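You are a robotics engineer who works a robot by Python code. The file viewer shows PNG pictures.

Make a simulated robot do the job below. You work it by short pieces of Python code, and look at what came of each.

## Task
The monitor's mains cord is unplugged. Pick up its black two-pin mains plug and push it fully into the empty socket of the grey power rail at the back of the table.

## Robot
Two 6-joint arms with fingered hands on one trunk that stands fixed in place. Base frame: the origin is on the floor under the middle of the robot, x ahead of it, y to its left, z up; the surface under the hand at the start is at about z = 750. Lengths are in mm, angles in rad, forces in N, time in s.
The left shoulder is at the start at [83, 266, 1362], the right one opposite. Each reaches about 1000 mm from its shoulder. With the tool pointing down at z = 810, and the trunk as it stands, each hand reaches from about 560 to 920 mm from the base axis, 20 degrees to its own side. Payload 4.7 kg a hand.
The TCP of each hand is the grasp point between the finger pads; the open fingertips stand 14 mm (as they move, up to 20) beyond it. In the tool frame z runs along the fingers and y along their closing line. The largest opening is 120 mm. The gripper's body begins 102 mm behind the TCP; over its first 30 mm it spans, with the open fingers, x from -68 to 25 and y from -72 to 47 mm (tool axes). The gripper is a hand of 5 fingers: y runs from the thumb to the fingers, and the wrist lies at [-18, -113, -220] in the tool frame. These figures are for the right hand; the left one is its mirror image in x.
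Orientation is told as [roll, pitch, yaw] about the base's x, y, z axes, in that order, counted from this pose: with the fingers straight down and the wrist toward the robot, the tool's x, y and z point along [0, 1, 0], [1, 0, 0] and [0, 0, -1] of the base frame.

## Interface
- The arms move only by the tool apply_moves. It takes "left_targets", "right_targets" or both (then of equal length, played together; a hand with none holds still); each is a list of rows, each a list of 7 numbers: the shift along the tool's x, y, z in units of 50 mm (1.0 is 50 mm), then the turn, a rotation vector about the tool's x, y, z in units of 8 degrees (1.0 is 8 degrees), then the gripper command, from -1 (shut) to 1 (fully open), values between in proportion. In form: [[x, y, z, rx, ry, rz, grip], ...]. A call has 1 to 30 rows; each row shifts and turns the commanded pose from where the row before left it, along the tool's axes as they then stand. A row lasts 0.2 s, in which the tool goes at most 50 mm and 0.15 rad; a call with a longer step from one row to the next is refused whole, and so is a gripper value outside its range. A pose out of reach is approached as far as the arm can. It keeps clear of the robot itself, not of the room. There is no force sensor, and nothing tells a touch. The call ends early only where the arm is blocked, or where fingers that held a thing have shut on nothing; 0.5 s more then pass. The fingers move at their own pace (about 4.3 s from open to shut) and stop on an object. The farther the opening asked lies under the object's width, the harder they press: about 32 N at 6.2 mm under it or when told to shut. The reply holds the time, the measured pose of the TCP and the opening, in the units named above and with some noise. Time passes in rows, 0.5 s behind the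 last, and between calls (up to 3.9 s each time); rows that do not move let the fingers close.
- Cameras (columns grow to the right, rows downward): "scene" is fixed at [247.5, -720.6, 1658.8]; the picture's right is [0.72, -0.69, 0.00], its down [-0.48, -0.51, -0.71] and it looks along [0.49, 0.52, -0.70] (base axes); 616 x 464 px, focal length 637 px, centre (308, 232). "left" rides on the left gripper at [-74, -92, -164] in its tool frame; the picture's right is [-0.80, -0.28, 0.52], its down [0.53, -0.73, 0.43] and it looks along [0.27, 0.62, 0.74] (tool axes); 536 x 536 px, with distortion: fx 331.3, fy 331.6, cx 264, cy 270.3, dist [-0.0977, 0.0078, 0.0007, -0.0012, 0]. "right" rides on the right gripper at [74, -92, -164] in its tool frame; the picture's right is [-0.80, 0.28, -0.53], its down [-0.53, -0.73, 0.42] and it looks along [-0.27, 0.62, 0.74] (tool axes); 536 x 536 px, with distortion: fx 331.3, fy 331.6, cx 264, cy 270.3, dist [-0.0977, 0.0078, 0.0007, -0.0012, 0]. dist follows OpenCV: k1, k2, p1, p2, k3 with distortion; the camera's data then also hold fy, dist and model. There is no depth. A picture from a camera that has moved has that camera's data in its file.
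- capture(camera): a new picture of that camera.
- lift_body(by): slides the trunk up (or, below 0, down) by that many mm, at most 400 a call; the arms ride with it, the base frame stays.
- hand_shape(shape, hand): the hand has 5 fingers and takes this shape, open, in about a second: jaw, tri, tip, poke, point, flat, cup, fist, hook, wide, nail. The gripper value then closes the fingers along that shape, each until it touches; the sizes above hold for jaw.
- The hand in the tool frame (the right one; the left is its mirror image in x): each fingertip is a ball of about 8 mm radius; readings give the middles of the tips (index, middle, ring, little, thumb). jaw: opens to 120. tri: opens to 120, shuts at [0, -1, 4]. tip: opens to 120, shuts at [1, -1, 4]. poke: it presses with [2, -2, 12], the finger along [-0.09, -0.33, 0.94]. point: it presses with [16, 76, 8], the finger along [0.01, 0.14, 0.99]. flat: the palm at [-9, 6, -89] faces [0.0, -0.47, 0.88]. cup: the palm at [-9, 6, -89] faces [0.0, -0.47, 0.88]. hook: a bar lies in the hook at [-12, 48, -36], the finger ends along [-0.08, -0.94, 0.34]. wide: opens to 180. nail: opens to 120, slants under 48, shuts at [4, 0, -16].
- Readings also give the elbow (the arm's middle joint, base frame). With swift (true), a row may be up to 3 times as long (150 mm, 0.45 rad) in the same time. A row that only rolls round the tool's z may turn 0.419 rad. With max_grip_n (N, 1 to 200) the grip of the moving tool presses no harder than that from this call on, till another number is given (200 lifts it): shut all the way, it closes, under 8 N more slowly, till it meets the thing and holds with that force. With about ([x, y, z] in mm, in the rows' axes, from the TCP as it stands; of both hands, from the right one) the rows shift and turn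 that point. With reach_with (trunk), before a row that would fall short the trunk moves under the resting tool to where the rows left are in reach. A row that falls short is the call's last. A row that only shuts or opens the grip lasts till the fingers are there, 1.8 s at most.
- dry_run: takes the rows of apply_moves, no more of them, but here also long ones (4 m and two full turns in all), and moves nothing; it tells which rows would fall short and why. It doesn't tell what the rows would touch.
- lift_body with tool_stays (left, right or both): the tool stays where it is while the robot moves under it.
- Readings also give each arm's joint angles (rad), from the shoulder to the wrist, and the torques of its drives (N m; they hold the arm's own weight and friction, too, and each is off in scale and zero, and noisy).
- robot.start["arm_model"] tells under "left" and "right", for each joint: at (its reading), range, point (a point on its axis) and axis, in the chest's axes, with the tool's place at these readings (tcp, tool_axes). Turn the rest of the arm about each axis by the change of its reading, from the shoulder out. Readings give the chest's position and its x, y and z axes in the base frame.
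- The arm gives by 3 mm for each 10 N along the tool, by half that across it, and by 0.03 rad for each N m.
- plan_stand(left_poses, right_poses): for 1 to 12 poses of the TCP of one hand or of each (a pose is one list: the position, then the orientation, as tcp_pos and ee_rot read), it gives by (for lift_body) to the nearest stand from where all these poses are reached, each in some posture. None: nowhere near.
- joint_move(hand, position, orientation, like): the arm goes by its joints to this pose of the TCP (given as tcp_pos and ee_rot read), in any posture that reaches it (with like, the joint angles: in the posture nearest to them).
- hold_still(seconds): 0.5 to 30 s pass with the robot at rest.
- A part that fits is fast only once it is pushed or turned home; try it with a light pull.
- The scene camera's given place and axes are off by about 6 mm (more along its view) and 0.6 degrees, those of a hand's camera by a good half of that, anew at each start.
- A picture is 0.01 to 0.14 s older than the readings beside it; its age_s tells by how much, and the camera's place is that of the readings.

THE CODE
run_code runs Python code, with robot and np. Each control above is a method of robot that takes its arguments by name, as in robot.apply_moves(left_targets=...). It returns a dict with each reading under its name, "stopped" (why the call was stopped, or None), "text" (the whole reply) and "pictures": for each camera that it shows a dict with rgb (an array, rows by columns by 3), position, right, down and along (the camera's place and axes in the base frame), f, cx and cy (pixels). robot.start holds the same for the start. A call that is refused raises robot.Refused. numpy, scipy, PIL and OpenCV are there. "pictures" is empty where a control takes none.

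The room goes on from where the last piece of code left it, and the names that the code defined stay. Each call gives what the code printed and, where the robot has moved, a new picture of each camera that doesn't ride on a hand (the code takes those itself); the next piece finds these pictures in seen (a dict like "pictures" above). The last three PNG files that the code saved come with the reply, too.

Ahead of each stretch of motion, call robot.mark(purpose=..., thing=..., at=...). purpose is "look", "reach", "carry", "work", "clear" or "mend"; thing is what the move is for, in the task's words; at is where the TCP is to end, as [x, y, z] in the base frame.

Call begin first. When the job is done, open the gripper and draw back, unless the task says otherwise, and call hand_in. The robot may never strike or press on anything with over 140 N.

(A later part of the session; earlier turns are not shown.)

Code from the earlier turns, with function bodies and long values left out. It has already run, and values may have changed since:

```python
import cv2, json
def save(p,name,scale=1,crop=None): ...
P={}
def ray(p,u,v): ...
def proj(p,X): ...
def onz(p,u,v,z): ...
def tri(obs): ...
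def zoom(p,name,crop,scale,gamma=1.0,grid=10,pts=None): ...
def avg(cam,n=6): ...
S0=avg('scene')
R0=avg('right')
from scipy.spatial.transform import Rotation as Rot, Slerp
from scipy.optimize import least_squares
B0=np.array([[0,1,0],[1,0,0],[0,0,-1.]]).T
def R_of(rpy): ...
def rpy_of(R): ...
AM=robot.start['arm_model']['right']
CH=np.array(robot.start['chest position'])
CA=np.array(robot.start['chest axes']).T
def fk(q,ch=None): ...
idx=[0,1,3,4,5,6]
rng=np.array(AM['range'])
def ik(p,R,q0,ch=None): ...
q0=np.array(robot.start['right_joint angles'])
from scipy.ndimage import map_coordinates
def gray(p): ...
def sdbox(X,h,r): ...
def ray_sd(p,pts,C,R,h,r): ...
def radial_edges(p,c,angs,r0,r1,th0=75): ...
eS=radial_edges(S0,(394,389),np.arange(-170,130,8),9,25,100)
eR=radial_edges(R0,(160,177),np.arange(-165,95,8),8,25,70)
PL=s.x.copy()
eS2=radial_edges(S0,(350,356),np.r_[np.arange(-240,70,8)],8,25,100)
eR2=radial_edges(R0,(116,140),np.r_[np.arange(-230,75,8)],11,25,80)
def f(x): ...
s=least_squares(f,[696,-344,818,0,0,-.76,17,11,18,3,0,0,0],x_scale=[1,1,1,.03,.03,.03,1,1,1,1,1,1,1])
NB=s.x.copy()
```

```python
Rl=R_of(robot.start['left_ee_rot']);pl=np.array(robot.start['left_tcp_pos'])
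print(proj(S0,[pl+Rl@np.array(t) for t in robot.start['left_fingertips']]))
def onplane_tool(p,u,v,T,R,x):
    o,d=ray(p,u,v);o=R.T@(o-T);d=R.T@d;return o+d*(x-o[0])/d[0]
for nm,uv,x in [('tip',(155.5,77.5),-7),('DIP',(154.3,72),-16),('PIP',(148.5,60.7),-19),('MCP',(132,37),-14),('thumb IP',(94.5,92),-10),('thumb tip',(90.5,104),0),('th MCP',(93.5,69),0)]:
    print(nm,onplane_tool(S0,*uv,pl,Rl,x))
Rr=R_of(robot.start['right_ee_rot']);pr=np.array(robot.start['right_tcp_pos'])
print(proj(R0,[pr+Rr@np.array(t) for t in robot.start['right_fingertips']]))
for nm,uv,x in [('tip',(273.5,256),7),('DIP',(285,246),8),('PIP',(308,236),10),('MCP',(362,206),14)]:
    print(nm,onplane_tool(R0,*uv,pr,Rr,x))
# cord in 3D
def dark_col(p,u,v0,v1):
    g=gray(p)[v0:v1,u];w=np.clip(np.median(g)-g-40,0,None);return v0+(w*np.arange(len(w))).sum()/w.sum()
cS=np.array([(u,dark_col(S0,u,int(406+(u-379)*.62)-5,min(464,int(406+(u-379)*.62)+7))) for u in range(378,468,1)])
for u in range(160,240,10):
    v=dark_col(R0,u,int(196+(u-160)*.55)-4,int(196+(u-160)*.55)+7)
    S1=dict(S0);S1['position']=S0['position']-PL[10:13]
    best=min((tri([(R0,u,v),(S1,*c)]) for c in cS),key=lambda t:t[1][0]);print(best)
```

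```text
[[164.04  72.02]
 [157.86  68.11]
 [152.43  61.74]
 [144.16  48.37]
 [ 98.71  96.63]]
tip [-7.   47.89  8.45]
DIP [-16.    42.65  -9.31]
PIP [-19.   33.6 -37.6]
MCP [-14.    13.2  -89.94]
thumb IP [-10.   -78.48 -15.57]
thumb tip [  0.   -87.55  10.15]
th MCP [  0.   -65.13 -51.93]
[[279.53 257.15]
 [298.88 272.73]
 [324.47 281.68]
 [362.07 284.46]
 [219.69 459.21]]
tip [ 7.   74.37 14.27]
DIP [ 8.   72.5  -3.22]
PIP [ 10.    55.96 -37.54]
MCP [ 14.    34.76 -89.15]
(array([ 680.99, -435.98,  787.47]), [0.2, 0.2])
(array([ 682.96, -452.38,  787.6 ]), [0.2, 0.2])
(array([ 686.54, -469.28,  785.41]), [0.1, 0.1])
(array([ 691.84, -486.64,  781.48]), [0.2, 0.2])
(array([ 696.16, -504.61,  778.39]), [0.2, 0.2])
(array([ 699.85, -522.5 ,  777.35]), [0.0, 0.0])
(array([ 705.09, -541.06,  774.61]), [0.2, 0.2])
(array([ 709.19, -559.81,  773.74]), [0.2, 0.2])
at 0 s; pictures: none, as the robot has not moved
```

```python
Z=np.array([0,0,1.])
ar=np.radians(-43.3);U=np.array([np.cos(ar),np.sin(ar),0]);D=np.cross(Z,U)
RR=np.array([U,D,Z]).T
SOCK=np.array([805.5,-432.5,817.6])
PC=np.array([720.5,-416.5,782.5]);ap=np.radians(-20.4)
Cd=-np.array([np.cos(ap),np.sin(ap),0]);W=np.cross(-Z,Cd)
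print(Cd,W,(PC-SOCK)@RR,(NB[:3]-SOCK)@RR)
RP=np.array([Cd,W,-Z]).T  # plug frame: x cord, y pin line, z pins
boxes={'rail':([-141,9+24,-11],[202,24,56],2),'plate':([0,4.5,0],[43,4.5,43],2),'plate2':([-141,4.5,0],[43,4.5,43],2),'nb':([-140,-11,0],[17,11.5,19],4),
 'wall':([200,58+20,400],[900,20,600],1),'table':([0,-300,-67-20],[900,400,20],1),'mon':([155+160,-150,35],[160,25,102],1),'charger':([-135,-200,-55],[45,35,14],1),'scale':([-275,-220,-52],[88,125,16],1)}
def clear(pts,rad):
    X=(pts-SOCK)@RR
    return {k:float((sdbox(X-np.array(c),h,r)-rad).min()) for k,(c,h,r) in boxes.items()}
def handpts(op):
    yt=op/2+8;k=(yt-25)/43
    ch=[[(14,33,-90,15),(9,44+k*12,-40,11),(5,33+k*31,-12,9),(2,yt,4,8)],
        [(-8,35,-86,14),(-8,28,-40,11)],[(-30,35,-88,14),(-30,28,-42,11)],[(-54,30,-95,14),(-52,25,-50,11)],
        [(0,-yt,4,8),(0,-yt-8,-20,11),(3,-yt/2-32,-58,13),(5,-40,-105,24)],
        [(8,20,-100,18),(0,-80,-175,30)],[(-50,20,-100,18),(-36,-80,-175,30)],[(-18,-80,-175,38),(-18,-113,-220,45)],[(74,-92,-164,22),(40,-100,-190,22)]]
    o=np.concatenate([np.linspace(a,b,8) for c in ch for a,b in zip(c[:-1],c[1:])])
    return o[:,:3],o[:,3]
def graspR(al,lean,yaw):
    # tool in plug frame
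    return Rot.from_euler('z',yaw,degrees=True).as_matrix()@Rot.from_euler('x',-lean,degrees=True).as_matrix()@Rot.from_euler('y',al,degrees=True).as_matrix()
for al in (25,20,-10,-15,-20,-25,-30,-40,-50,-60):
  for lean in (0,6,12):
    out=[]
    for yaw in (-10,0,10):
        R=RP@graspR(al,lean,yaw);T=PC+Z*1-R@np.array([1,0,4])
        p,r=handpts(44);c=clear(T+p@R.T,r);k=min(c,key=c.get);out.append('%s %.1f'%(k,c[k]))
    print(al,lean,out)
```

```text
[-0.94  0.35 -0.  ] [ 0.35  0.94 -0.  ] [-72.83 -46.65 -35.1 ] [-139.56   -7.47    0.11]
25 0 ['rail -30.7', 'rail -21.7', 'plate -17.1']
25 6 ['rail -25.2', 'plate -17.8', 'plate -10.1']
25 12 ['rail -21.2', 'plate -17.3', 'plate -2.9']
20 0 ['rail -25.3', 'rail -18.9', 'plate -15.7']
20 6 ['rail -21.5', 'plate -17.3', 'plate -7.8']
20 12 ['rail -15.2', 'plate -12.6', 'plate 0.4']
-10 0 ['plate -2.6', 'plate -4.6', 'plate2 -4.9']
-10 6 ['plate -1.4', 'plate 2.0', 'plate2 -0.3']
-10 12 ['plate 2.9', 'plate 8.4', 'plate2 4.8']
-15 0 ['nb -2.9', 'nb 0.2', 'plate2 -4.3']
-15 6 ['nb 1.4', 'nb 3.9', 'plate2 0.0']
-15 12 ['nb 5.3', 'nb 7.6', 'plate2 4.8']
-20 0 ['nb -5.1', 'nb -4.5', 'plate2 -3.6']
-20 6 ['nb -0.8', 'nb 0.0', 'plate2 0.6']
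-20 12 ['nb 3.3', 'nb 3.9', 'plate2 5.2']
-25 0 ['nb -6.2', 'nb -8.4', 'nb -5.7']
-25 6 ['nb -2.5', 'nb -3.6', 'nb -1.9']
-25 12 ['nb 1.8', 'nb 0.7', 'nb 1.4']
-30 0 ['nb -7.2', 'nb -10.7', 'nb -11.3']
-30 6 ['nb -3.5', 'nb -5.8', 'nb -7.1']
-30 12 ['nb 0.8', 'nb -1.7', 'nb -3.1']
-40 0 ['nb -6.3', 'nb -12.1', 'nb -16.5']
-40 6 ['nb -3.3', 'nb -8.4', 'nb -13.5']
-40 12 ['nb 0.2', 'nb -5.3', 'nb -9.3']
-50 0 ['nb -4.4', 'nb -13.4', 'nb -17.5']
-50 6 ['nb -2.3', 'nb -10.8', 'nb -14.2']
-50 12 ['nb 0.3', 'nb -7.8', 'nb -12.7']
-60 0 ['nb -1.6', 'nb -10.1', 'nb -16.5']
-60 6 ['charger -4.1', 'nb -10.6', 'nb -17.0']
-60 12 ['charger -13.9', 'scale -18.9', 'scale -18.9']
at 0 s; pictures: none, as the robot has not moved
```

```python
G=graspR(-15,10,0)
Rg=RP@G;Tg=PC+Z*1-Rg@np.array([1,0,4])
RI=np.array([Z,U,D]).T;print(np.linalg.det(RI))
Ri=RI@G;Ti=SOCK-D*12.5-Ri@np.array([1,0,4])
p,r=handpts(34);print(clear(Ti+p@Ri.T,r))
def path(P0,R0_,P1,R1,n):
    sl=Slerp([0,1],Rot.from_matrix([R0_,R1]));return [(P0+(P1-P0)*t,sl(t).as_matrix()) for t in np.linspace(0,1,n+1)[1:]]
def chk(ps,q,op=44,ch=None):
    for P_,R_ in ps:
        q,e=ik(P_,R_,q,ch);pts=fk(q,ch)[2];p,r=handpts(op);c=clear(P_+p@R_.T,r);k=min(c,key=c.get)
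        print(P_.round(),q,round(e,1),'elb',pts[3].round(),'wr',pts[5].round(),k,round(c[k],1))
    return q
Tpre=Tg-Rg[:,2]*70-D*15
q=chk(path(pr,Rr,Tpre,Rg,8),q0);q=chk(path(Tpre,Rg,Tg,Rg,3),q);print()
Tl=Tg+Z*50-D*40
q=chk(path(Tg,Rg,Tl,Rg,3),q,34);q=chk(path(Tl,Rg,Ti-D*60+Z*10,Ri,14),q,34);q=chk(path(Ti-D*60,Ri,Ti,Ri,2),q,34)
```

```text
0.9999999999999999
{'rail': 9.413682560570884, 'plate': 0.4136825605708836, 'plate2': 57.7970795102509, 'nb': 68.55771669202032, 'wall': 58.41368256057089, 'table': 18.78215964221556, 'mon': 122.45043301367805, 'charger': 17.31483186162064, 'scale': 39.65783921815225}
[ 462. -548. 1004.] [-0.29  1.38  0.    2.09  1.01 -0.78  0.41] 0.0 elb [  40. -687. 1278.] wr [ 344. -581. 1220.] scale 208.9
[ 494. -532.  982.] [-0.16  1.2   0.    2.01  1.08 -0.87  0.09] 0.0 elb [  58. -666. 1202.] wr [ 374. -579. 1194.] scale 187.1
[ 527. -515.  961.] [-0.05  1.06  0.    1.91  1.14 -0.94 -0.2 ] 0.0 elb [  85. -640. 1147.] wr [ 406. -577. 1169.] scale 167.1
[ 559. -499.  940.] [ 0.04  0.94  0.    1.8   1.2  -0.99 -0.48] 0.0 elb [ 117. -613. 1108.] wr [ 440. -574. 1144.] charger 147.6
[ 592. -482.  918.] [ 0.13  0.84  0.    1.67  1.26 -1.05 -0.75] 0.0 elb [ 152. -584. 1080.] wr [ 477. -572. 1120.] charger 125.2
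[ 624. -466.  897.] [ 0.22  0.76  0.    1.52  1.3  -1.11 -1.01] 0.0 elb [ 190. -556. 1063.] wr [ 516. -569. 1095.] charger 103.5
[ 656. -449.  875.] [ 0.32  0.68  0.    1.35  1.34 -1.17 -1.26] 0.0 elb [ 231. -529. 1056.] wr [ 557. -565. 1072.] nb 70.7
[ 689. -433.  854.] [ 0.43  0.62  0.    1.14  1.36 -1.23 -1.53] 0.0 elb [ 277. -501. 1059.] wr [ 599. -559. 1049.] nb 38.5
[ 699. -428.  832.] [ 0.46  0.59  0.    1.04  1.35 -1.21 -1.6 ] 0.0 elb [ 291. -487. 1058.] wr [ 610. -554. 1026.] nb 24.5
[ 710. -422.  810.] [ 0.5   0.56  0.    0.92  1.35 -1.18 -1.68] 0.0 elb [ 306. -473. 1059.] wr [ 620. -549. 1004.] nb 13.1
[ 720. -417.  788.] [ 0.54  0.53  0.    0.79  1.36 -1.15 -1.77] 0.0 elb [ 325. -459. 1064.] wr [ 631. -543.  982.] nb 6.2

[ 711. -427.  804.] [ 0.51  0.56  0.    0.88  1.36 -1.18 -1.71] 0.0 elb [ 310. -472. 1062.] wr [ 622. -553.  999.] nb 16.1
[ 702. -437.  821.] [ 0.48  0.59  0.    0.96  1.37 -1.2  -1.66] 0.0 elb [ 297. -486. 1062.] wr [ 612. -563. 1015.] nb 31.0
[ 693. -446.  838.] [ 0.45  0.62  0.    1.03  1.39 -1.22 -1.61] 0.0 elb [ 286. -499. 1063.] wr [ 603. -572. 1032.] nb 46.8
[ 697. -449.  837.] [ 0.45  0.63  0.    0.96  1.5  -1.17 -1.57] 0.0 elb [ 287. -502. 1067.] wr [ 599. -589. 1017.] plate2 52.9
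[ 701. -452.  836.] [ 0.46  0.63  0.    0.89  1.61 -1.13 -1.54] 0.0 elb [ 288. -503. 1068.] wr [ 593. -602. 1002.] plate2 56.6
[ 706. -455.  835.] [ 0.46  0.63  0.    0.82  1.73 -1.09 -1.5 ] 0.0 elb [ 288. -503. 1068.] wr [ 585. -613.  985.] plate 54.7
[ 710. -458.  835.] [ 0.45  0.63  0.    0.77  1.83 -1.05 -1.46] 0.0 elb [ 287. -502. 1067.] wr [ 576. -620.  968.] plate 53.1
[ 714. -461.  834.] [ 0.45  0.62  0.    0.72  1.94 -1.   -1.41] 0.0 elb [ 285. -500. 1064.] wr [ 567. -623.  951.] plate 52.8
[ 718. -464.  833.] [ 0.44  0.61  0.    0.69  2.04 -0.96 -1.36] 0.0 elb [ 282. -497. 1060.] wr [ 557. -624.  935.] plate 53.5
[ 723. -467.  833.] [ 0.42  0.6   0.    0.68  2.13 -0.9  -1.3 ] 0.0 elb [ 276. -494. 1054.] wr [ 547. -620.  919.] plate 54.7
[ 727. -470.  832.] [ 0.4   0.59  0.    0.68  2.22 -0.83 -1.24] 0.0 elb [ 269. -490. 1046.] wr [ 538. -614.  905.] plate 56.2
[ 731. -473.  831.] [ 0.38  0.57  0.    0.7   2.3  -0.75 -1.16] 0.0 elb [ 261. -485. 1038.] wr [ 530. -604.  893.] plate 58.0
[ 735. -476.  830.] [ 0.35  0.55  0.    0.73  2.37 -0.66 -1.09] 0.0 elb [ 252. -479. 1029.] wr [ 522. -592.  883.] plate 60.0
[ 740. -479.  830.] [ 0.33  0.53  0.    0.78  2.44 -0.56 -1.  ] 0.0 elb [ 242. -473. 1020.] wr [ 516. -578.  875.] charger 51.8
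[ 744. -482.  829.] [ 0.3   0.51  0.    0.82  2.5  -0.45 -0.92] 0.0 elb [ 233. -466. 1012.] wr [ 512. -562.  870.] charger 40.7
[ 748. -485.  828.] [ 0.28  0.48  0.    0.88  2.55 -0.34 -0.84] 0.0 elb [ 226. -458. 1004.] wr [ 510. -545.  867.] charger 32.2
[ 752. -488.  828.] [ 0.27  0.46  0.    0.93  2.58 -0.21 -0.74] 0.0 elb [ 220. -450.  998.] wr [ 510. -527.  867.] charger 27.0
[ 773. -466.  818.] [ 0.33  0.42  0.    0.83  2.69 -0.23 -0.89] 0.0 elb [ 245. -431. 1000.] wr [ 531. -505.  857.] charger 17.3
[ 794. -444.  818.] [ 0.38  0.39  0.    0.78  2.74 -0.23 -0.97] 0.0 elb [ 266. -415. 1003.] wr [ 552. -483.  857.] plate 0.4
at 0 s; pictures: none, as the robot has not moved
```

```python
cmdP=pr.copy();cmdR=Rr.copy();cmdG=1.0
def gval(op): return float(np.clip(op/60-1,-1,1))
def rows_for(ps,gs):
    P_,R_=cmdP,cmdR;rows=[]
    for (p,R),g in zip(ps,gs):
        rows.append([*(R_.T@(p-P_)/50),*(Rot.from_matrix(R_.T@R).as_rotvec()/np.radians(8)),g]);P_,R_=p,R
    return [[float(v) for v in r] for r in rows]
def show(r):
    print('t',r['time'],'stopped',r['stopped'])
    for k in r:
        if k.startswith('right_') or k=='chest position': print(' ',k,r[k])
    print('  err pos',np.array(r['right_tcp_pos'])-cmdP,'rot deg',np.degrees(Rot.from_matrix(R_of(r['right_ee_rot'])@cmdR.T).as_rotvec()))
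def play(ps,g=None,**kw):
    global cmdP,cmdR,cmdG,last
    gs=[cmdG if g is None else g]*len(ps) if not isinstance(g,(list,np.ndarray)) else list(g)
    r=robot.apply_moves(right_targets=rows_for(ps,gs),**kw)
    cmdP,cmdR=np.array(ps[-1][0],float),np.array(ps[-1][1]);cmdG=gs[-1];last=r;show(r)
    if r['stopped']: print(r['text'])
    return r
def ease(n,k=.6):
    t=np.linspace(0,1,n+1)[1:];return (1-k)*t+k*(1-np.cos(np.pi*t))/2
def seg(P1,R1,n,P0=None,R0_=None,k=.6):
    P0=cmdP if P0 is None else P0;R0_=cmdR if R0_ is None else R0_
    sl=Slerp([0,1],Rot.from_matrix([R0_,R1]));return [(P0+(P1-P0)*t,sl(min(t,1)).as_matrix()) for t in ease(n,k)]
def look(n=8):
    rs=[robot.capture(camera='right') for i in range(n)];ps=[r['pictures']['right'] for r in rs]
    p=dict(ps[-1]);p['rgb']=np.mean([np.asarray(q['rgb']).astype(float) for q in ps],0)
    for k in('position','right','down','along'): p[k]=np.mean([q[k] for q in ps],0)
    if 'right_tcp_pos' in rs[0]:
        p['T']=np.mean([r['right_tcp_pos'] for r in rs],0);p['R']=Rot.from_matrix([R_of(r['right_ee_rot']) for r in rs]).mean().as_matrix()
        p['tips']=np.mean([r['right_fingertips'] for r in rs],0);p['tq']=np.mean([r['right_joint torques'] for r in rs],0)
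    p['rs']=rs
    return p
robot.mark(purpose='reach',thing='black two-pin mains plug',at=[float(v) for v in Tg])
r=robot.hand_shape(shape='tip',hand='right');show(r)
R0b=look();print(R0b['rs'][0].keys(),[q['pictures']['right']['position'] for q in R0b['rs'][:3]])
save(R0b,'a.png',1.5)
ps=seg(Tpre,Rg,15)
print(robot.dry_run(right_targets=rows_for(ps,[gval(50)]*15))['text'])
r=play(ps,gval(50))
R1=look();zoom(R1,'b.png',(0,0,536,536),2,0.7,50)
```

```text
t 0.9 stopped None
  right_tcp_pos [427.9, -565.9, 1025.1]
  right_ee_rot [0.003, 0.003, 0.0]
  right_grip_width 116.1
  right_shape tip
  right_fingertips [[0.2, 64.1, 4.6], [-10.9, -3.8, -50.3], [-29.9, -7.7, -63.9], [-42.7, -10.6, -66.8], [0.4, -68.5, 2.5]]
  right_joint angles [-0.543, 1.716, 0.0, 2.164, 0.81, -0.545, 0.949]
  right_joint torques [6.46, 16.64, -1.24, -0.78, -0.33, 0.63, -0.15]
  right_elbow [50.3, -689.0, 1414.9]
  chest position [5.1, -3.1, 1356.9]
  err pos [-1.6 -1.   0.2] rot deg [-0.    0.11 -0.11]
dict_keys(['stopped', 'text', 'taken', 'pictures']) [array([ 336.8, -491.6, 1189. ]), array([ 336.8, -491.6, 1189. ]), array([ 336.8, -491.6, 1189. ])]
every row is in reach
right fingertips at the last pose, as now bent (base frame): [[709.0, -373.0, 863.0], [679.0, -444.0, 906.0], [690.0, -456.0, 924.0], [700.0, -463.0, 929.0], [662.0, -496.0, 843.0]]
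t 5.2 stopped None
  right_tcp_pos [684.3, -433.6, 855.2]
  right_ee_rot [-0.261, -0.169, 1.214]
  right_grip_width 51.0
  right_shape tip
  right_fingertips [[-0.2, 33.1, 4.8], [-10.9, -3.8, -55.7], [-29.5, -8.2, -65.7], [-43.2, -10.9, -74.0], [0.0, -34.7, 3.1]]
  right_joint angles [0.407, 0.63, 0.0, 1.18, 1.363, -1.23, -1.504]
  right_joint torques [19.47, 14.38, -1.3, 5.86, 1.34, 0.44, 0.02]
  right_elbow [268.7, -501.9, 1057.6]
  chest position [6.2, -2.3, 1357.4]
  err pos [-4.52 -0.85  1.05] rot deg [-0.28  0.15 -0.04]
at 5 s; pictures: scene, a.png, b.png
```

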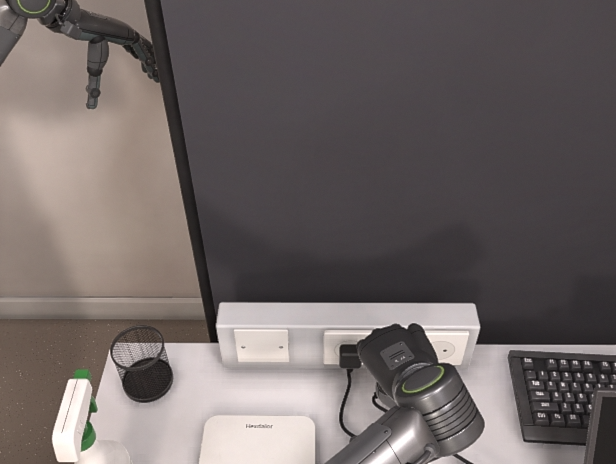

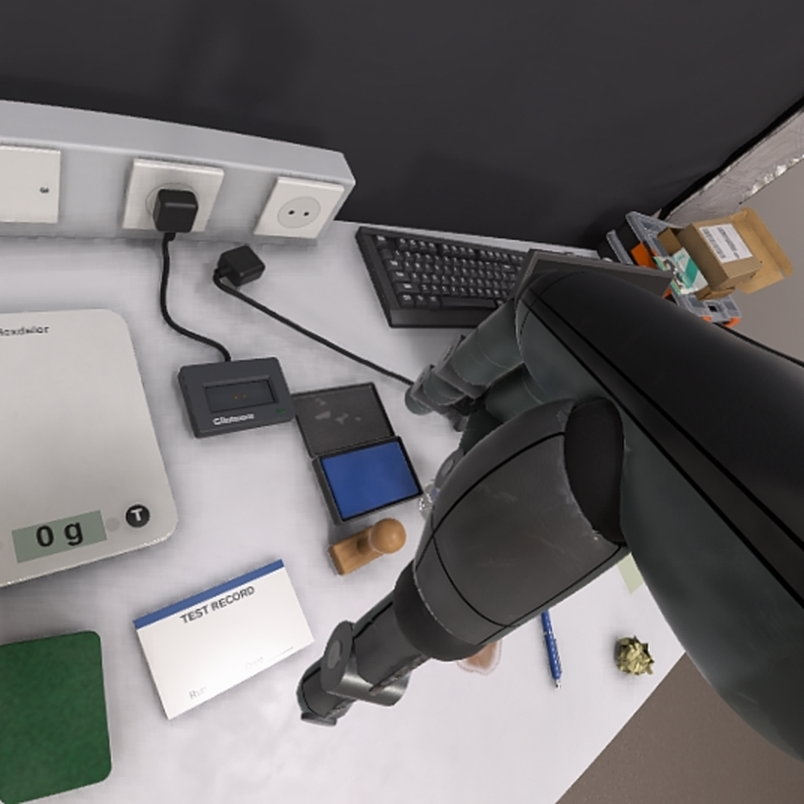

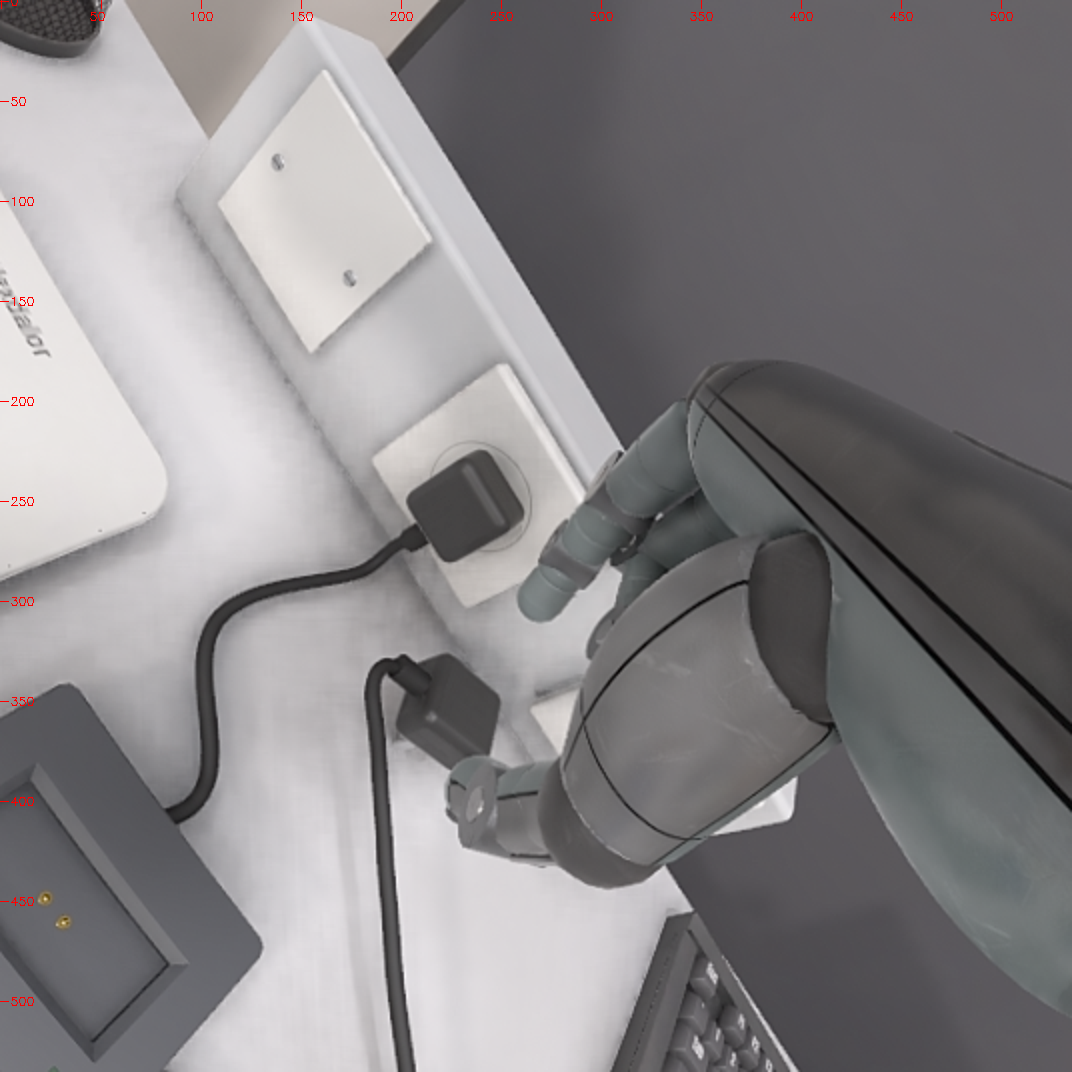

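```python
print(R1['rs'][0]['text'],R1['rs'][0]['taken'],[q['pictures']['right']['position'] for q in R1['rs']])
# camera in tool frame from start
CT=Rr.T@(P['right']['position']-pr);CRm=Rr.T@np.array([P['right'][k] for k in('right','down','along')]).T
print(CT,CRm.T)
Rm=R_of(last['right_ee_rot']);print(Rm.T@(R1['position']-last['right_tcp_pos']),(Rm.T@np.array([R1[k] for k in('right','down','along')]).T).T.round(4).tolist(),CRm.T.round(4).tolist())
print(last['pictures'].keys())
for k,v in last['pictures'].items(): print(k,v['position'])
def boxpts(C,R,h): return np.array([C+R@(np.array(h)*[a,b,c]) for a in(-1,1) for b in(-1,1) for c in(-1,1)])
pp=proj(R1,np.r_[boxpts(PC,RP,[18,16,10.5]),[PC+RP@[0,s_*9.5,30.5] for s_ in(-1,1)]])
zoom(R1,'a.png',(170,305,270,405),10,0.55,10,pp)
zoom(R1,'b.png',(80,0,260,190),5,1.5,10)
zoom(R1,'c.png',(170,170,370,330),5,.8,10)
```

```text
taken  [array([ 539. , -500.1,  977.1]), array([ 539. , -500.1,  977.1]), array([ 539. , -500.1,  977.1]), array([ 539. , -500.1,  977.1]), array([ 539. , -500.1,  977.1]), array([ 539. , -500.1,  977.1]), array([ 539. , -500.1,  977.1]), array([ 539. , -500.1,  977.1])]
[  74.38  -92.32 -163.49] [[-0.8   0.28 -0.53]
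 [-0.53 -0.73  0.42]
 [-0.27  0.62  0.74]]
[  73.18  -90.95 -163.61] [[-0.8031, 0.2799, -0.5262], [-0.5331, -0.7318, 0.4244], [-0.2663, 0.6213, 0.737]] [[-0.8034, 0.2794, -0.5258], [-0.5323, -0.7327, 0.424], [-0.2668, 0.6205, 0.7374]]
dict_keys([])
at 5 s; pictures: a.png, b.png, c.png
```

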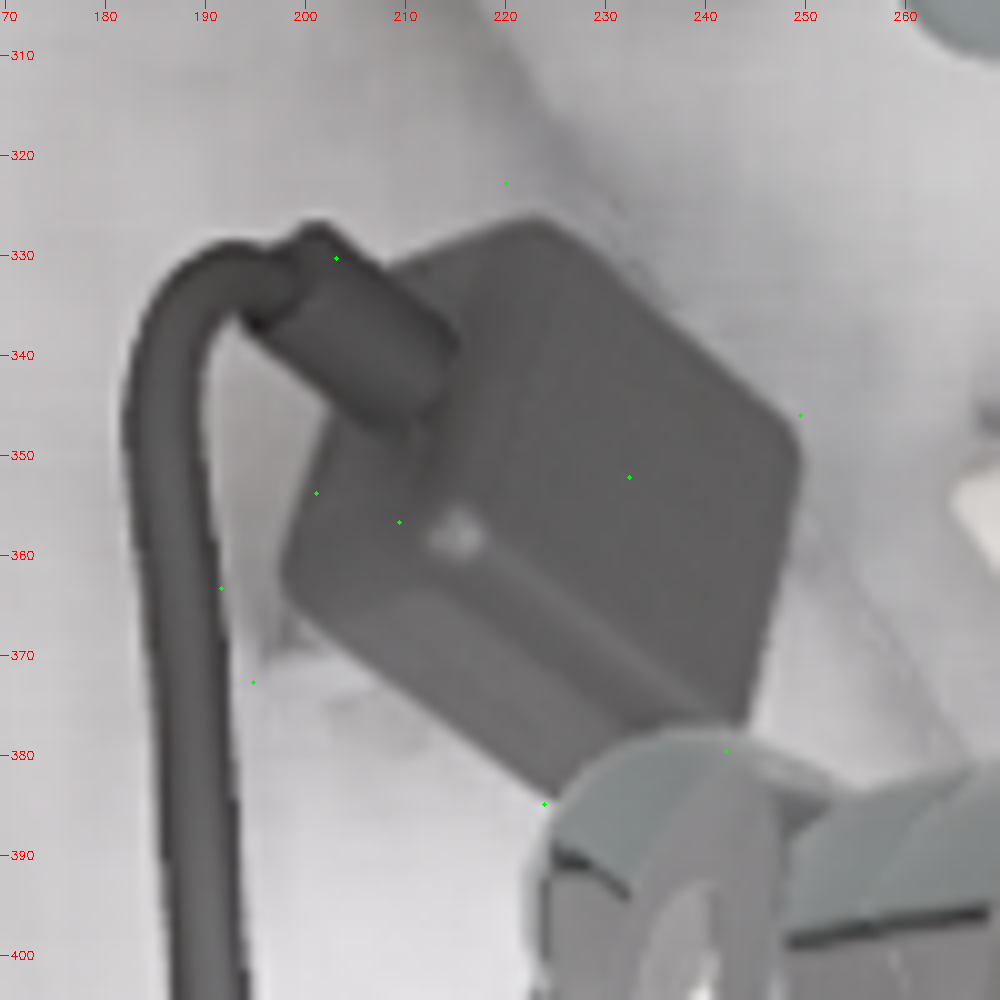

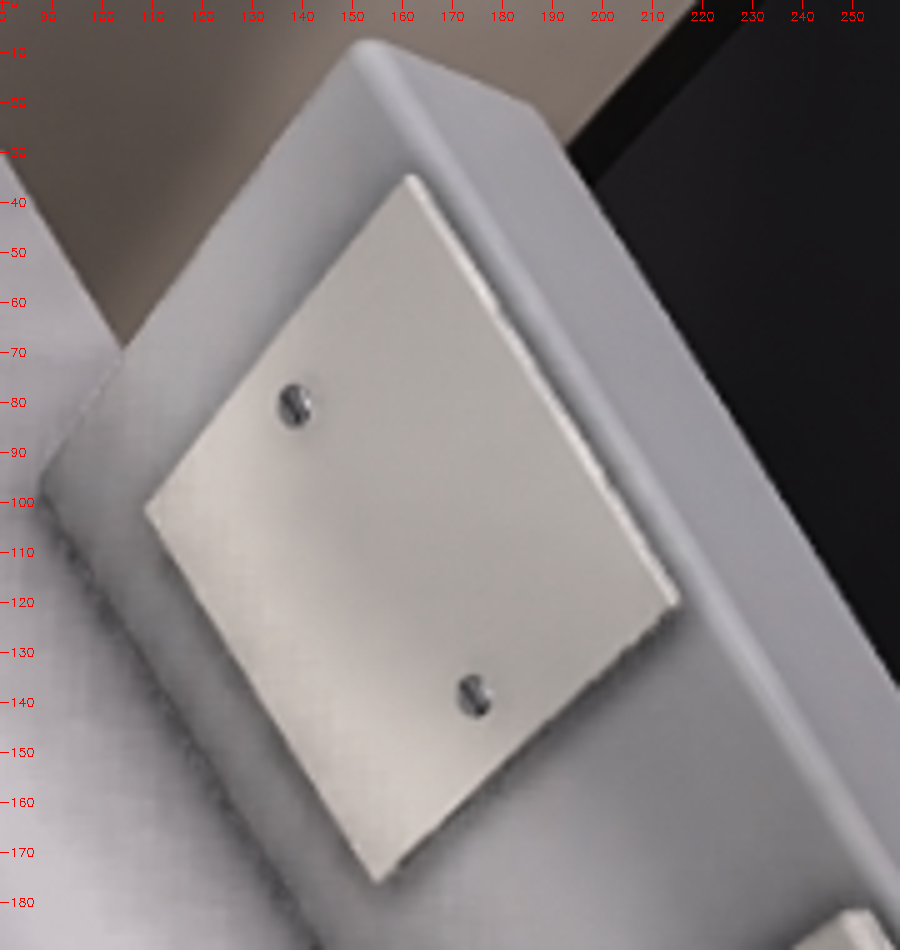

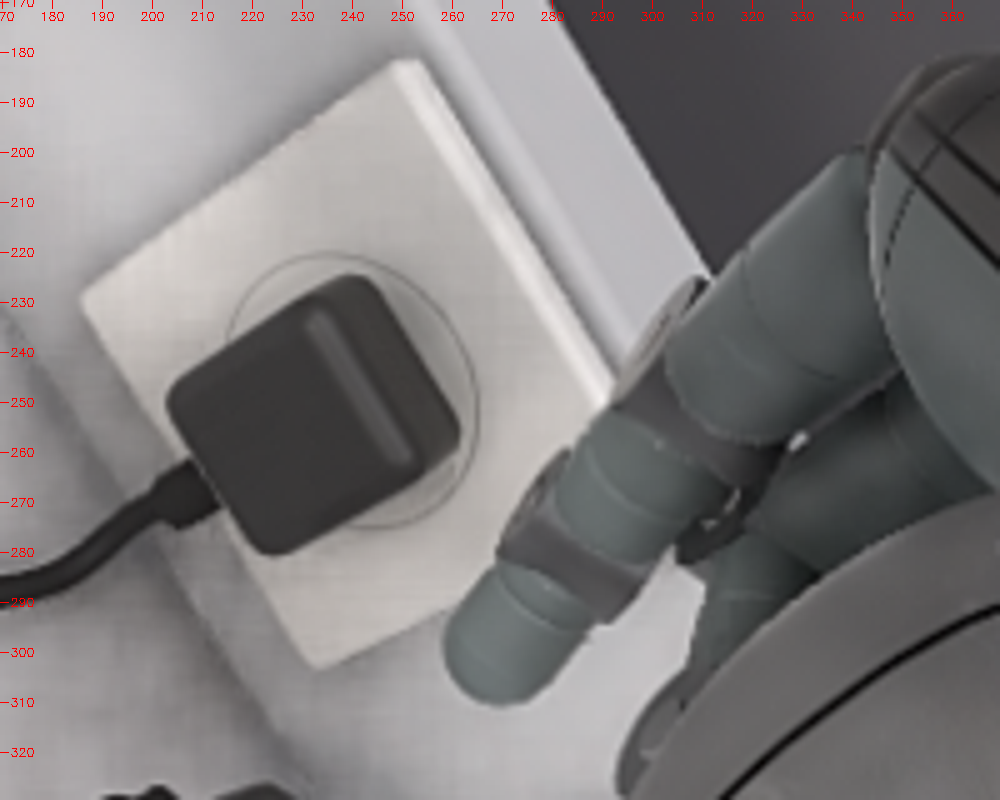

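```python
def blob(p,u,v,r=4,sign=-1,ch=None):
    g=gray(p) if ch is None else ch
    for it in range(4):
        yy,xx=np.mgrid[int(v)-r-3:int(v)+r+4,int(u)-r-3:int(u)+r+4];d=np.hypot(xx-u,yy-v);a=g[yy,xx]
        bg=np.median(a[(d>r)&(d<r+2)]);w=sign*(a-bg)*(d<=r);w=np.clip(w-.2*w.max(),0,None)
        u,v=(w*xx).sum()/w.sum(),(w*yy).sum()/w.sum()
    return np.array([u,v])
def yel(p): a=np.asarray(p['rgb']).astype(float);return a[...,0]+a[...,1]-2*a[...,2]
def grad_edges(p,c,angs,rfun,w=3):
    g=gray(p);out=[]
    for a in np.radians(angs):
        r0=rfun(a);rs=np.arange(r0-w-2,r0+w+2,.1);v=map_coordinates(g,[c[1]+rs*np.sin(a),c[0]+rs*np.cos(a)],order=1)
        dv=v[10:]-v[:-10];i=15+np.argmax(dv[15:-15])+5
        lo=v[max(i-17,0)];hi=v[min(i+17,len(v)-1)];j=max(i-17,0)+np.argmax(v[max(i-17,0):]>(lo+hi)/2)
        out.append((c[0]+rs[j]*np.cos(a),c[1]+rs[j]*np.sin(a)))
    return np.array(out)
e1=radial_edges(R1,(224,355),np.r_[np.arange(-120,46,6),np.arange(94,200,6)],17,40,68)
e12=radial_edges(R1,(232,252),np.r_[np.arange(-195,126,7)],22,40,95)
eR2=np.array([q for q in eR2 if not(124<q[0]<129 and 134<q[1]<140)])
zoom(R1,'a.png',(170,210,280,400),5,0.55,10,np.r_[e1,e12])
pts_obs={'S0':{'hL':blob(S0,432.4,350),'hR':blob(S0,444.4,350),'s1':blob(S0,243,347,3),'s2':blob(S0,281,347,3),'BL0':(409.6,364.3),'BR0':(460.5,364.5),'BL1':(323,363.7),'BR1':(374.3,364)},
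 'R0':{'hL':blob(R0,193.9,141.2),'hR':blob(R0,203.9,142.2),'s2':blob(R0,29,126,4),'c1':blob(R0,156.5,264.3,2,1,yel(R0)),'c2':blob(R0,162.3,263.3,2,1,yel(R0)),'BL0':(168.5,155.7),'BR0':(210,158.7),'BL1':(81.2,151.7),'BR1':(135.8,154.3)},
 'R1':{'s1':(138.4,80.6),'s2':(174.4,138.7),'c1':blob(R1,22,448.5,5,1,yel(R1)),'c2':blob(R1,31.5,460.5,5,1,yel(R1)),'BL1':(185.3,229.7),'BR1':(233,304),'BL0':(264.3,353.5)}}
print(pts_obs)
views={'S0':S0,'R0':R0,'R1':R1}
sil={'S0':(eS,eS2),'R0':(eR,eR2),'R1':(e1,e12)}
def adj(p,e,e2=None):
    # e: shift (camera axes) and turn (camera axes)
    q=dict(p);Rc=np.array([p['right'],p['down'],p['along']],float).T
    u_,s_,vt=np.linalg.svd(Rc);Rc=u_@vt
    e=np.array(e)+(0 if e2 is None else e2)
    q['position']=p['position']+Rc@e[:3];Rc=Rc@Rot.from_rotvec(e[3:]).as_matrix()
    q['right'],q['down'],q['along']=Rc.T;return q
def rays(p,pts):
    pts=np.array(pts,float)
    if p.get('dist') is not None:
        K=np.array([[p['f'],0,p['cx']],[0,p['fy'],p['cy']],[0,0,1.]])
        xy=cv2.undistortPointsIter(pts[:,None,:],K,np.array(p['dist'],float),None,None,(3,30,1e-9))[:,0]
    else: xy=(pts-[p['cx'],p['cy']])/p['f']
    d=xy[:,:1]*p['right']+xy[:,1:]*p['down']+p['along'];return np.array(p['position']),d/np.linalg.norm(d,axis=1,keepdims=True)
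def ray_sd(p,pts,C,R,h,r):
    o,d=rays(p,pts);t=d@(C-o);ts=t[:,None]+np.linspace(-30,30,151)
    return sdbox((o+ts[...,None]*d[:,None]-C)@R,h,r).min(1)/t*p['f']
CT=np.array([74,-92,-164.])
TOOLCAM=dict(R1);TOOLCAM['position']=CT;TOOLCAM['right'],TOOLCAM['down'],TOOLCAM['along']=CRm.T
print('index tip pred',proj(TOOLCAM,[[-.2,33.1,4.8]]))
def unpack(x): return dict(es=x[:6],eh=x[6:12],v={'R0':x[12:18],'R1':x[18:24]},sock=x[24:27],yaw=x[27],sp=x[28],ph=x[29],sd=x[30],ss=x[31],pc=x[32:35],pr=x[35:38],h=x[38:41],r=x[41],nb=x[42:45],c1=x[45:48],c2=x[48:51])
def res(x,verbose=False):
    m=unpack(x);RR=Rot.from_euler('z',m['yaw']).as_matrix();sp=m['sp'];ph=m['ph']
    L={'hL':[-9.5,0,0],'hR':[9.5,0,0],'s1':[-2*sp-m['ss'],m['sd'],0],'s2':[-2*sp+m['ss'],m['sd'],0],'BL0':[-ph,.7,-ph],'BR0':[ph,.7,-ph],'BL1':[-sp-ph,.7,-ph],'BR1':[-sp+ph,.7,-ph]}
    X={k:m['sock']+RR@v for k,v in L.items()};X['c1']=m['c1'];X['c2']=m['c2']
    out=[m['es']/np.r_[4,4,7,[.007]*3],m['eh']/np.r_[2,2,3,[.004]*3]]
    for k,p in views.items():
        if k[0]=='S': q=adj(p,m['es'])
        else: q=adj(p,m['eh'],m['v'][k]);out.append(m['v'][k]/np.r_[[.5]*3,[.0015]*3])
        for n,uv in pts_obs[k].items():
            e=proj(q,X[n])[0]-uv;out.append(e/(.6 if n[0]=='B' else .3))
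            if verbose: print(k,n,e)
        a=ray_sd(q,sil[k][0],m['pc'],Rot.from_euler('xyz',m['pr']).as_matrix(),m['h'],m['r'])
        b=ray_sd(q,sil[k][1],m['sock']+RR@(m['nb']-[sp,0,0]),RR,m['h'][[1,2,0]],m['r'])
        if verbose: print(k,a.mean(),a.std(),b.mean(),b.std())
        out+=[a/.7,b/.7]
    out.append([m['nb'][0]/.3,(m['nb'][1]+m['h'][2])/1])
    e=proj(adj(TOOLCAM,m['eh']),[[-.2,33.1,4.8]])[0]-[269.9,299];out.append(e/1.5)
    if verbose: print('tip',e)
    return np.concatenate(out)
x0=np.r_[np.zeros(24),SOCK,ar,141,43,6,30,PC,0,0,ap,19,17,11.5,4,0,-11.5,0,600,-440,770,605,-445,770]
sol=least_squares(res,x0,x_scale='jac',loss='soft_l1');res(sol.x,True);M=unpack(sol.x)
np.set_printoptions(precision=4);print(M);cov=np.linalg.inv(sol.jac.T@sol.jac);print(unpack(np.sqrt(np.diag(cov))));np.set_printoptions(precision=2)
```

```text
{'S0': {'hL': array([432.42, 350.18]), 'hR': array([444.44, 350.28]), 's1': array([242.64, 346.9 ]), 's2': array([280.57, 346.93]), 'BL0': (409.6, 364.3), 'BR0': (460.5, 364.5), 'BL1': (323, 363.7), 'BR1': (374.3, 364)}, 'R0': {'hL': array([193.86, 141.35]), 'hR': array([203.84, 142.25]), 's2': array([ 29.36, 126.49]), 'c1': array([156.9 , 264.14]), 'c2': array([162.18, 263.24]), 'BL0': (168.5, 155.7), 'BR0': (210, 158.7), 'BL1': (81.2, 151.7), 'BR1': (135.8, 154.3)}, 'R1': {'s1': (138.4, 80.6), 's2': (174.4, 138.7), 'c1': array([ 22.07, 448.79]), 'c2': array([ 31.34, 460.8 ]), 'BL1': (185.3, 229.7), 'BR1': (233, 304), 'BL0': (264.3, 353.5)}}
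index tip pred [[272.66 299.29]]
S0 hL [-0.01 -0.09]
S0 hR [ 0.03 -0.09]
S0 s1 [ 0.29 -0.17]
S0 s2 [0.03 0.12]
S0 BL0 [0.01 0.09]
S0 BR0 [-0.28  0.35]
S0 BL1 [ 0.62 -0.08]
S0 BR1 [-0.25  0.07]
S0 -0.07820707419600194 0.07857708053354544 -0.17163396957373125 0.14644438097227422
R0 hL [ 0.14 -0.2 ]
R0 hR [ 0.04 -0.11]
R0 s2 [-0.   -0.08]
R0 c1 [0. 0.]
R0 c2 [0.06 0.05]
R0 BL0 [0.18 0.45]
R0 BR0 [-0.06  0.16]
R0 BL1 [ 0.16 -0.05]
R0 BR1 [-0.37 -0.06]
R0 0.08040775482662006 0.08954827863186367 0.04476487175378373 0.1158026604295451
R1 s1 [ 0.   -0.14]
R1 s2 [-0.08  0.05]
R1 c1 [ 0. -0.]
R1 c2 [ 0.   -0.03]
R1 BL1 [-0.14 -0.04]
R1 BR1 [-1.   -0.09]
R1 BL0 [-0.6   0.09]
R1 0.003104300711343783 0.13919908506404707 0.05711815619583449 0.13436034071518277
tip [0.52 0.3 ]
{'es': array([ 1.0051, -1.8937,  8.0724,  0.0053,  0.0042,  0.0109]), 'eh': array([ 1.6627,  0.6255, -0.5602,  0.0031, -0.0005,  0.0031]), 'v': {'R0': array([ 0.0704,  0.0011, -0.0358,  0.0001,  0.0003,  0.    ]), 'R1': array([-0.0724, -0.0131,  0.0261,  0.0003, -0.0006,  0.0003])}, 'sock': array([ 810.4309, -432.1422,  817.9943]), 'yaw': np.float64(-0.7847227768719305), 'sp': np.float64(139.80034772301934), 'ph': np.float64(41.02217509617851), 'sd': np.float64(3.2954913994914974), 'ss': np.float64(29.96619588142458), 'pc': array([ 726.8393, -415.6614,  780.5363]), 'pr': array([-0.0118,  0.0651, -0.3628]), 'h': array([19.6235, 17.5623, 11.754 ]), 'r': np.float64(5.713337208800757), 'nb': array([ -0.061 , -12.1335,  -0.584 ]), 'c1': array([ 595.5011, -487.296 ,  763.0775]), 'c2': array([ 600.978 , -492.984 ,  763.8242])}
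{'es': array([3.5916, 4.0278, 3.9739, 0.0041, 0.0037, 0.0046]), 'eh': array([1.1619, 1.17  , 1.8418, 0.0038, 0.0029, 0.0034]), 'v': {'R0': array([0.4916, 0.4892, 0.4986, 0.0014, 0.0014, 0.0013]), 'R1': array([0.4887, 0.4944, 0.4968, 0.0015, 0.0016, 0.0014])}, 'sock': array([2.1242, 1.5696, 1.9946]), 'yaw': np.float64(0.005968229152757352), 'sp': np.float64(0.6268466739892272), 'ph': np.float64(0.3125455679030032), 'sd': np.float64(0.845106375909153), 'ss': np.float64(0.24640822865907966), 'pc': array([1.9768, 1.348 , 2.2501]), 'pr': array([0.0324, 0.0274, 0.0214]), 'h': array([0.2768, 0.1606, 0.3206]), 'r': np.float64(0.5784156017510129), 'nb': array([0.2109, 0.6642, 0.6091]), 'c1': array([1.7824, 1.0094, 2.9142]), 'c2': array([1.8567, 1.0151, 3.0386])}
at 5 s; pictures: a.png
```

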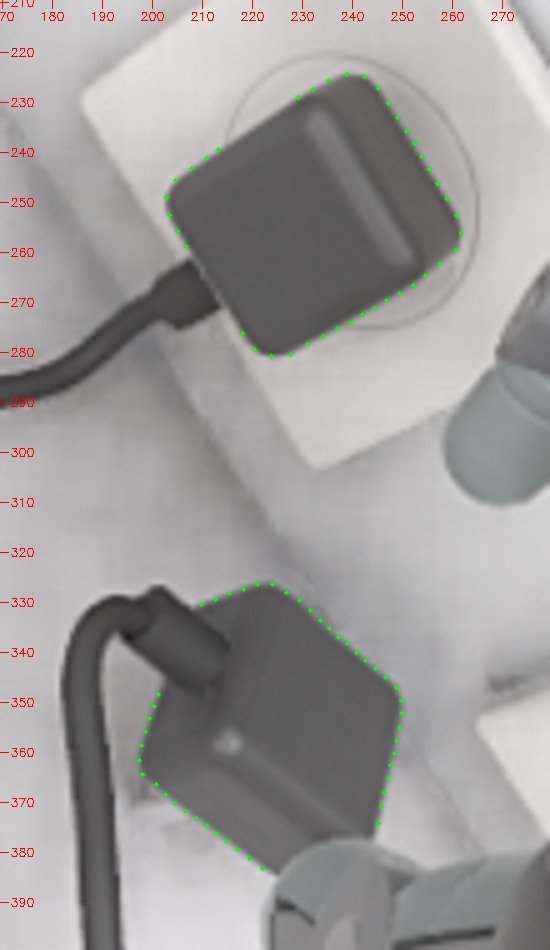

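```python
R1b=look(2);print(R1b['position'],R1b['age_s'],R1['age_s'],blob(R1b,22,448.5,5,1,yel(R1b)))
TC=adj(TOOLCAM,M['eh'])
for nm,uv,x in [('tip',(269.9,299),0),('DIP',(285,278),3),('PIP',(313,250),7),('th tip',(238,393),0),('th IP',(240,400),3),('th MCP',(295,415),5)]:
    print(nm,onplane_tool(TC,*uv,np.zeros(3),np.eye(3),x))
print(proj(TC,last['right_fingertips']))
SOCK=M['sock'].copy();RR=Rot.from_euler('z',M['yaw']).as_matrix();U,D=RR[:,0],RR[:,1]
PC=M['pc'].copy();RP=Rot.from_euler('xyz',M['pr']*[0,.6,1]).as_matrix()@np.diag([-1,1,-1]);Cd,W=RP[:,0],RP[:,1]
print((PC-SOCK)@RR)
boxes['plate']=([0,4.5,0],[41.5,4.5,41.5],2);boxes['plate2']=([-140,4.5,0],[41.5,4.5,41.5],2);boxes['nb']=([-140,-11.7,0],[17.3,11.7,19.3],5);boxes['rail']=([-140,6+24,-12],[202,24,56],2)
for al in (-12,-15,-18,-21):
  for lean in (4,7,10):
    out=[]
    for yaw in (-5,0,5):
        R=RP@graspR(al,lean,yaw);T=PC+Z*1-R@np.array([0,0,4])
        p,r=handpts(44);c=clear(T+p@R.T,r);k=min(c,key=c.get);out.append('%s %.1f'%(k,c[k]))
    print(al,lean,out)
```

```text
[ 539.  -500.1  977.1] 0.09 0.09 [ 22.07 448.79]
tip [ 0.   33.48  5.35]
DIP [  3.    39.64 -14.04]
PIP [  7.    39.65 -47.27]
th tip [  0.   -33.18   5.11]
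th IP [  3.   -40.29  -7.36]
th MCP [  5.   -54.54 -62.66]
[[270.42 299.3 ]
 [335.7  325.09]
 [377.91 345.23]
 [411.56 358.89]
 [238.81 395.07]]
[-70.79 -47.41 -37.46]
-12 4 ['plate -1.0', 'plate 0.1', 'plate2 1.5']
-12 7 ['plate 1.4', 'plate 3.5', 'plate2 3.8']
-12 10 ['plate 4.2', 'plate 6.7', 'plate2 6.2']
-15 4 ['plate 1.8', 'plate 2.5', 'plate2 2.2']
-15 7 ['plate 3.9', 'plate 5.3', 'plate2 4.3']
-15 10 ['plate 6.4', 'nb 8.3', 'plate2 6.6']
-18 4 ['nb 1.3', 'nb 2.0', 'plate2 2.8']
-18 7 ['nb 3.4', 'nb 4.3', 'plate2 4.9']
-18 10 ['nb 5.6', 'nb 6.1', 'plate2 7.1']
-21 4 ['nb -0.3', 'nb -0.4', 'nb 0.7']
-21 7 ['nb 1.8', 'nb 2.2', 'nb 2.7']
-21 10 ['nb 4.0', 'nb 4.1', 'nb 4.9']
at 5 s; pictures: none, as the robot has not moved
```

```python
def toolpose(p):
    Rc=np.array([p['right'],p['down'],p['along']],float).T
    R=Rot.from_matrix(Rc@np.linalg.inv(CRm)).as_matrix();return p['position']-R@CT,R
def handpts(op):
    yt=op/2+8;k=(yt-25)/43
    ch=[[(14,33,-90,15),(7,38+k*15,-45,11),(3,33.5+k*31,-14,9),(0,yt,4.5,8)],
        [(-8,35,-86,14),(-9,25,-40,11),(-11,-4,-50,9)],[(-30,35,-88,14),(-30,25,-42,11)],[(-54,30,-95,14),(-52,22,-50,11)],
        [(0,-yt,3,8),(0,-yt-8,-20,11),(3,-yt/2-37,-60,13),(5,-40,-105,24)],
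        [(8,20,-100,18),(0,-80,-175,30)],[(-50,20,-100,18),(-36,-80,-175,30)],[(-18,-80,-175,38),(-18,-113,-220,55)],[(74,-92,-164,22),(40,-100,-190,22)]]
    o=np.concatenate([np.linspace(a,b,8) for c in ch for a,b in zip(c[:-1],c[1:])])
    return o[:,:3],o[:,3]
Tm,Rm=toolpose(R1);print(Tm)
cmdP=(Tm+np.array(last['right_tcp_pos']))/2;cmdR=Rot.from_matrix([Rm,R_of(last['right_ee_rot'])]).mean().as_matrix()
G=graspR(-17,5,0);Rg=RP@G;Tg=PC+Z*1-Rg@np.array([0,-.6,4])
def bez(cp,Rs,n,k=.8):
    from math import comb
    sl=Slerp(np.linspace(0,1,len(Rs)),Rot.from_matrix(Rs));m=len(cp)-1
    return [(sum(comb(m,i)*t**i*(1-t)**(m-i)*np.array(c) for i,c in enumerate(cp)),sl(min(t,1)).as_matrix()) for t in ease(n,k)]
ps=bez([cmdP,Tg-RP[:,2]*55+Cd*8,Tg-RP[:,2]*35+Cd*3,Tg],[cmdR,Rg,Rg],10)
q=chk(ps,np.array(last['right_joint angles']))
for P_,R_ in ps: print((P_+R_@[0,30,4.5]-PC)@RP,(P_+R_@[0,-31,3]-PC)@RP)
r=play(ps,gval(44))
R2=look();zoom(R2,'a.png',(0,0,536,536),2,0.7,50);zoom(R2,'b.png',(190,270,330,430),6,0.55,10)
```

```text
[ 685.5  -432.72  855.3 ]
[ 689. -431.  853.] [ 0.43  0.62  0.    1.14  1.34 -1.23 -1.51] 0.0 elb [ 278. -499. 1058.] wr [ 600. -555. 1050.] nb 40.0
[ 696. -427.  850.] [ 0.45  0.6   0.    1.12  1.32 -1.23 -1.52] 0.0 elb [ 286. -492. 1059.] wr [ 608. -549. 1048.] nb 34.5
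[ 704. -423.  844.] [ 0.47  0.58  0.    1.09  1.28 -1.23 -1.52] 0.0 elb [ 295. -484. 1059.] wr [ 618. -541. 1045.] nb 28.6
[ 712. -419.  837.] [ 0.49  0.56  0.    1.05  1.24 -1.22 -1.53] 0.0 elb [ 305. -475. 1060.] wr [ 627. -533. 1041.] plate2 21.3
[ 718. -416.  828.] [ 0.51  0.54  0.    1.01  1.21 -1.22 -1.54] 0.0 elb [ 313. -467. 1061.] wr [ 635. -526. 1035.] plate2 15.1
[ 722. -415.  818.] [ 0.53  0.53  0.    0.96  1.21 -1.2  -1.57] 0.0 elb [ 319. -462. 1062.] wr [ 639. -524. 1025.] plate2 11.9
[ 724. -415.  807.] [ 0.54  0.52  0.    0.91  1.21 -1.18 -1.61] 0.0 elb [ 324. -457. 1062.] wr [ 641. -524. 1014.] plate2 10.5
[ 725. -415.  797.] [ 0.55  0.51  0.    0.87  1.22 -1.17 -1.65] 0.0 elb [ 327. -454. 1063.] wr [ 642. -524. 1004.] plate 7.5
[ 726. -415.  790.] [ 0.55  0.51  0.    0.84  1.22 -1.16 -1.67] 0.0 elb [ 330. -451. 1063.] wr [ 642. -524.  996.] plate 6.9
[ 726. -415.  785.] [ 0.56  0.51  0.    0.82  1.22 -1.15 -1.69] 0.0 elb [ 332. -450. 1064.] wr [ 642. -524.  992.] plate 6.8
[ 31.86   2.67 -72.34] [ 31.57 -57.76 -63.9 ]
[ 26.4    8.85 -68.6 ] [ 26.23 -51.69 -60.91]
[ 19.85  15.91 -62.86] [ 19.85 -44.75 -56.25]
[ 13.53  22.16 -55.11] [ 13.74 -38.63 -49.79]
[  8.35  26.59 -45.5 ] [  8.79 -34.31 -41.62]
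[  4.75  29.1  -35.28] [  5.19 -31.79 -31.39]
[  2.44  30.17 -24.62] [  2.88 -30.73 -20.74]
[  1.05  30.48 -14.81] [  1.49 -30.42 -10.93]
[ 0.26 30.52 -7.28] [  0.7  -30.37  -3.39]
[-0.11 30.53 -3.19] [  0.33 -30.37   0.7 ]
t 7.6 stopped None
  right_tcp_pos [726.8, -414.5, 786.0]
  right_ee_rot [-0.256, -0.091, 1.208]
  right_grip_width 42.8
  right_shape tip
  right_fingertips [[-0.2, 29.3, 4.8], [-10.0, -3.9, -56.0], [-29.5, -8.2, -65.7], [-43.2, -10.9, -74.0], [0.4, -30.9, 2.8]]
  right_joint angles [0.546, 0.51, 0.0, 0.846, 1.229, -1.155, -1.676]
  right_joint torques [23.2, 12.5, -1.26, 5.94, 1.4, 0.29, -0.05]
  right_elbow [325.9, -450.8, 1063.2]
  chest position [6.7, -2.0, 1357.4]
  err pos [0.82 0.55 0.56] rot deg [0.23 0.   0.2 ]
at 8 s; pictures: scene, a.png, b.png
```

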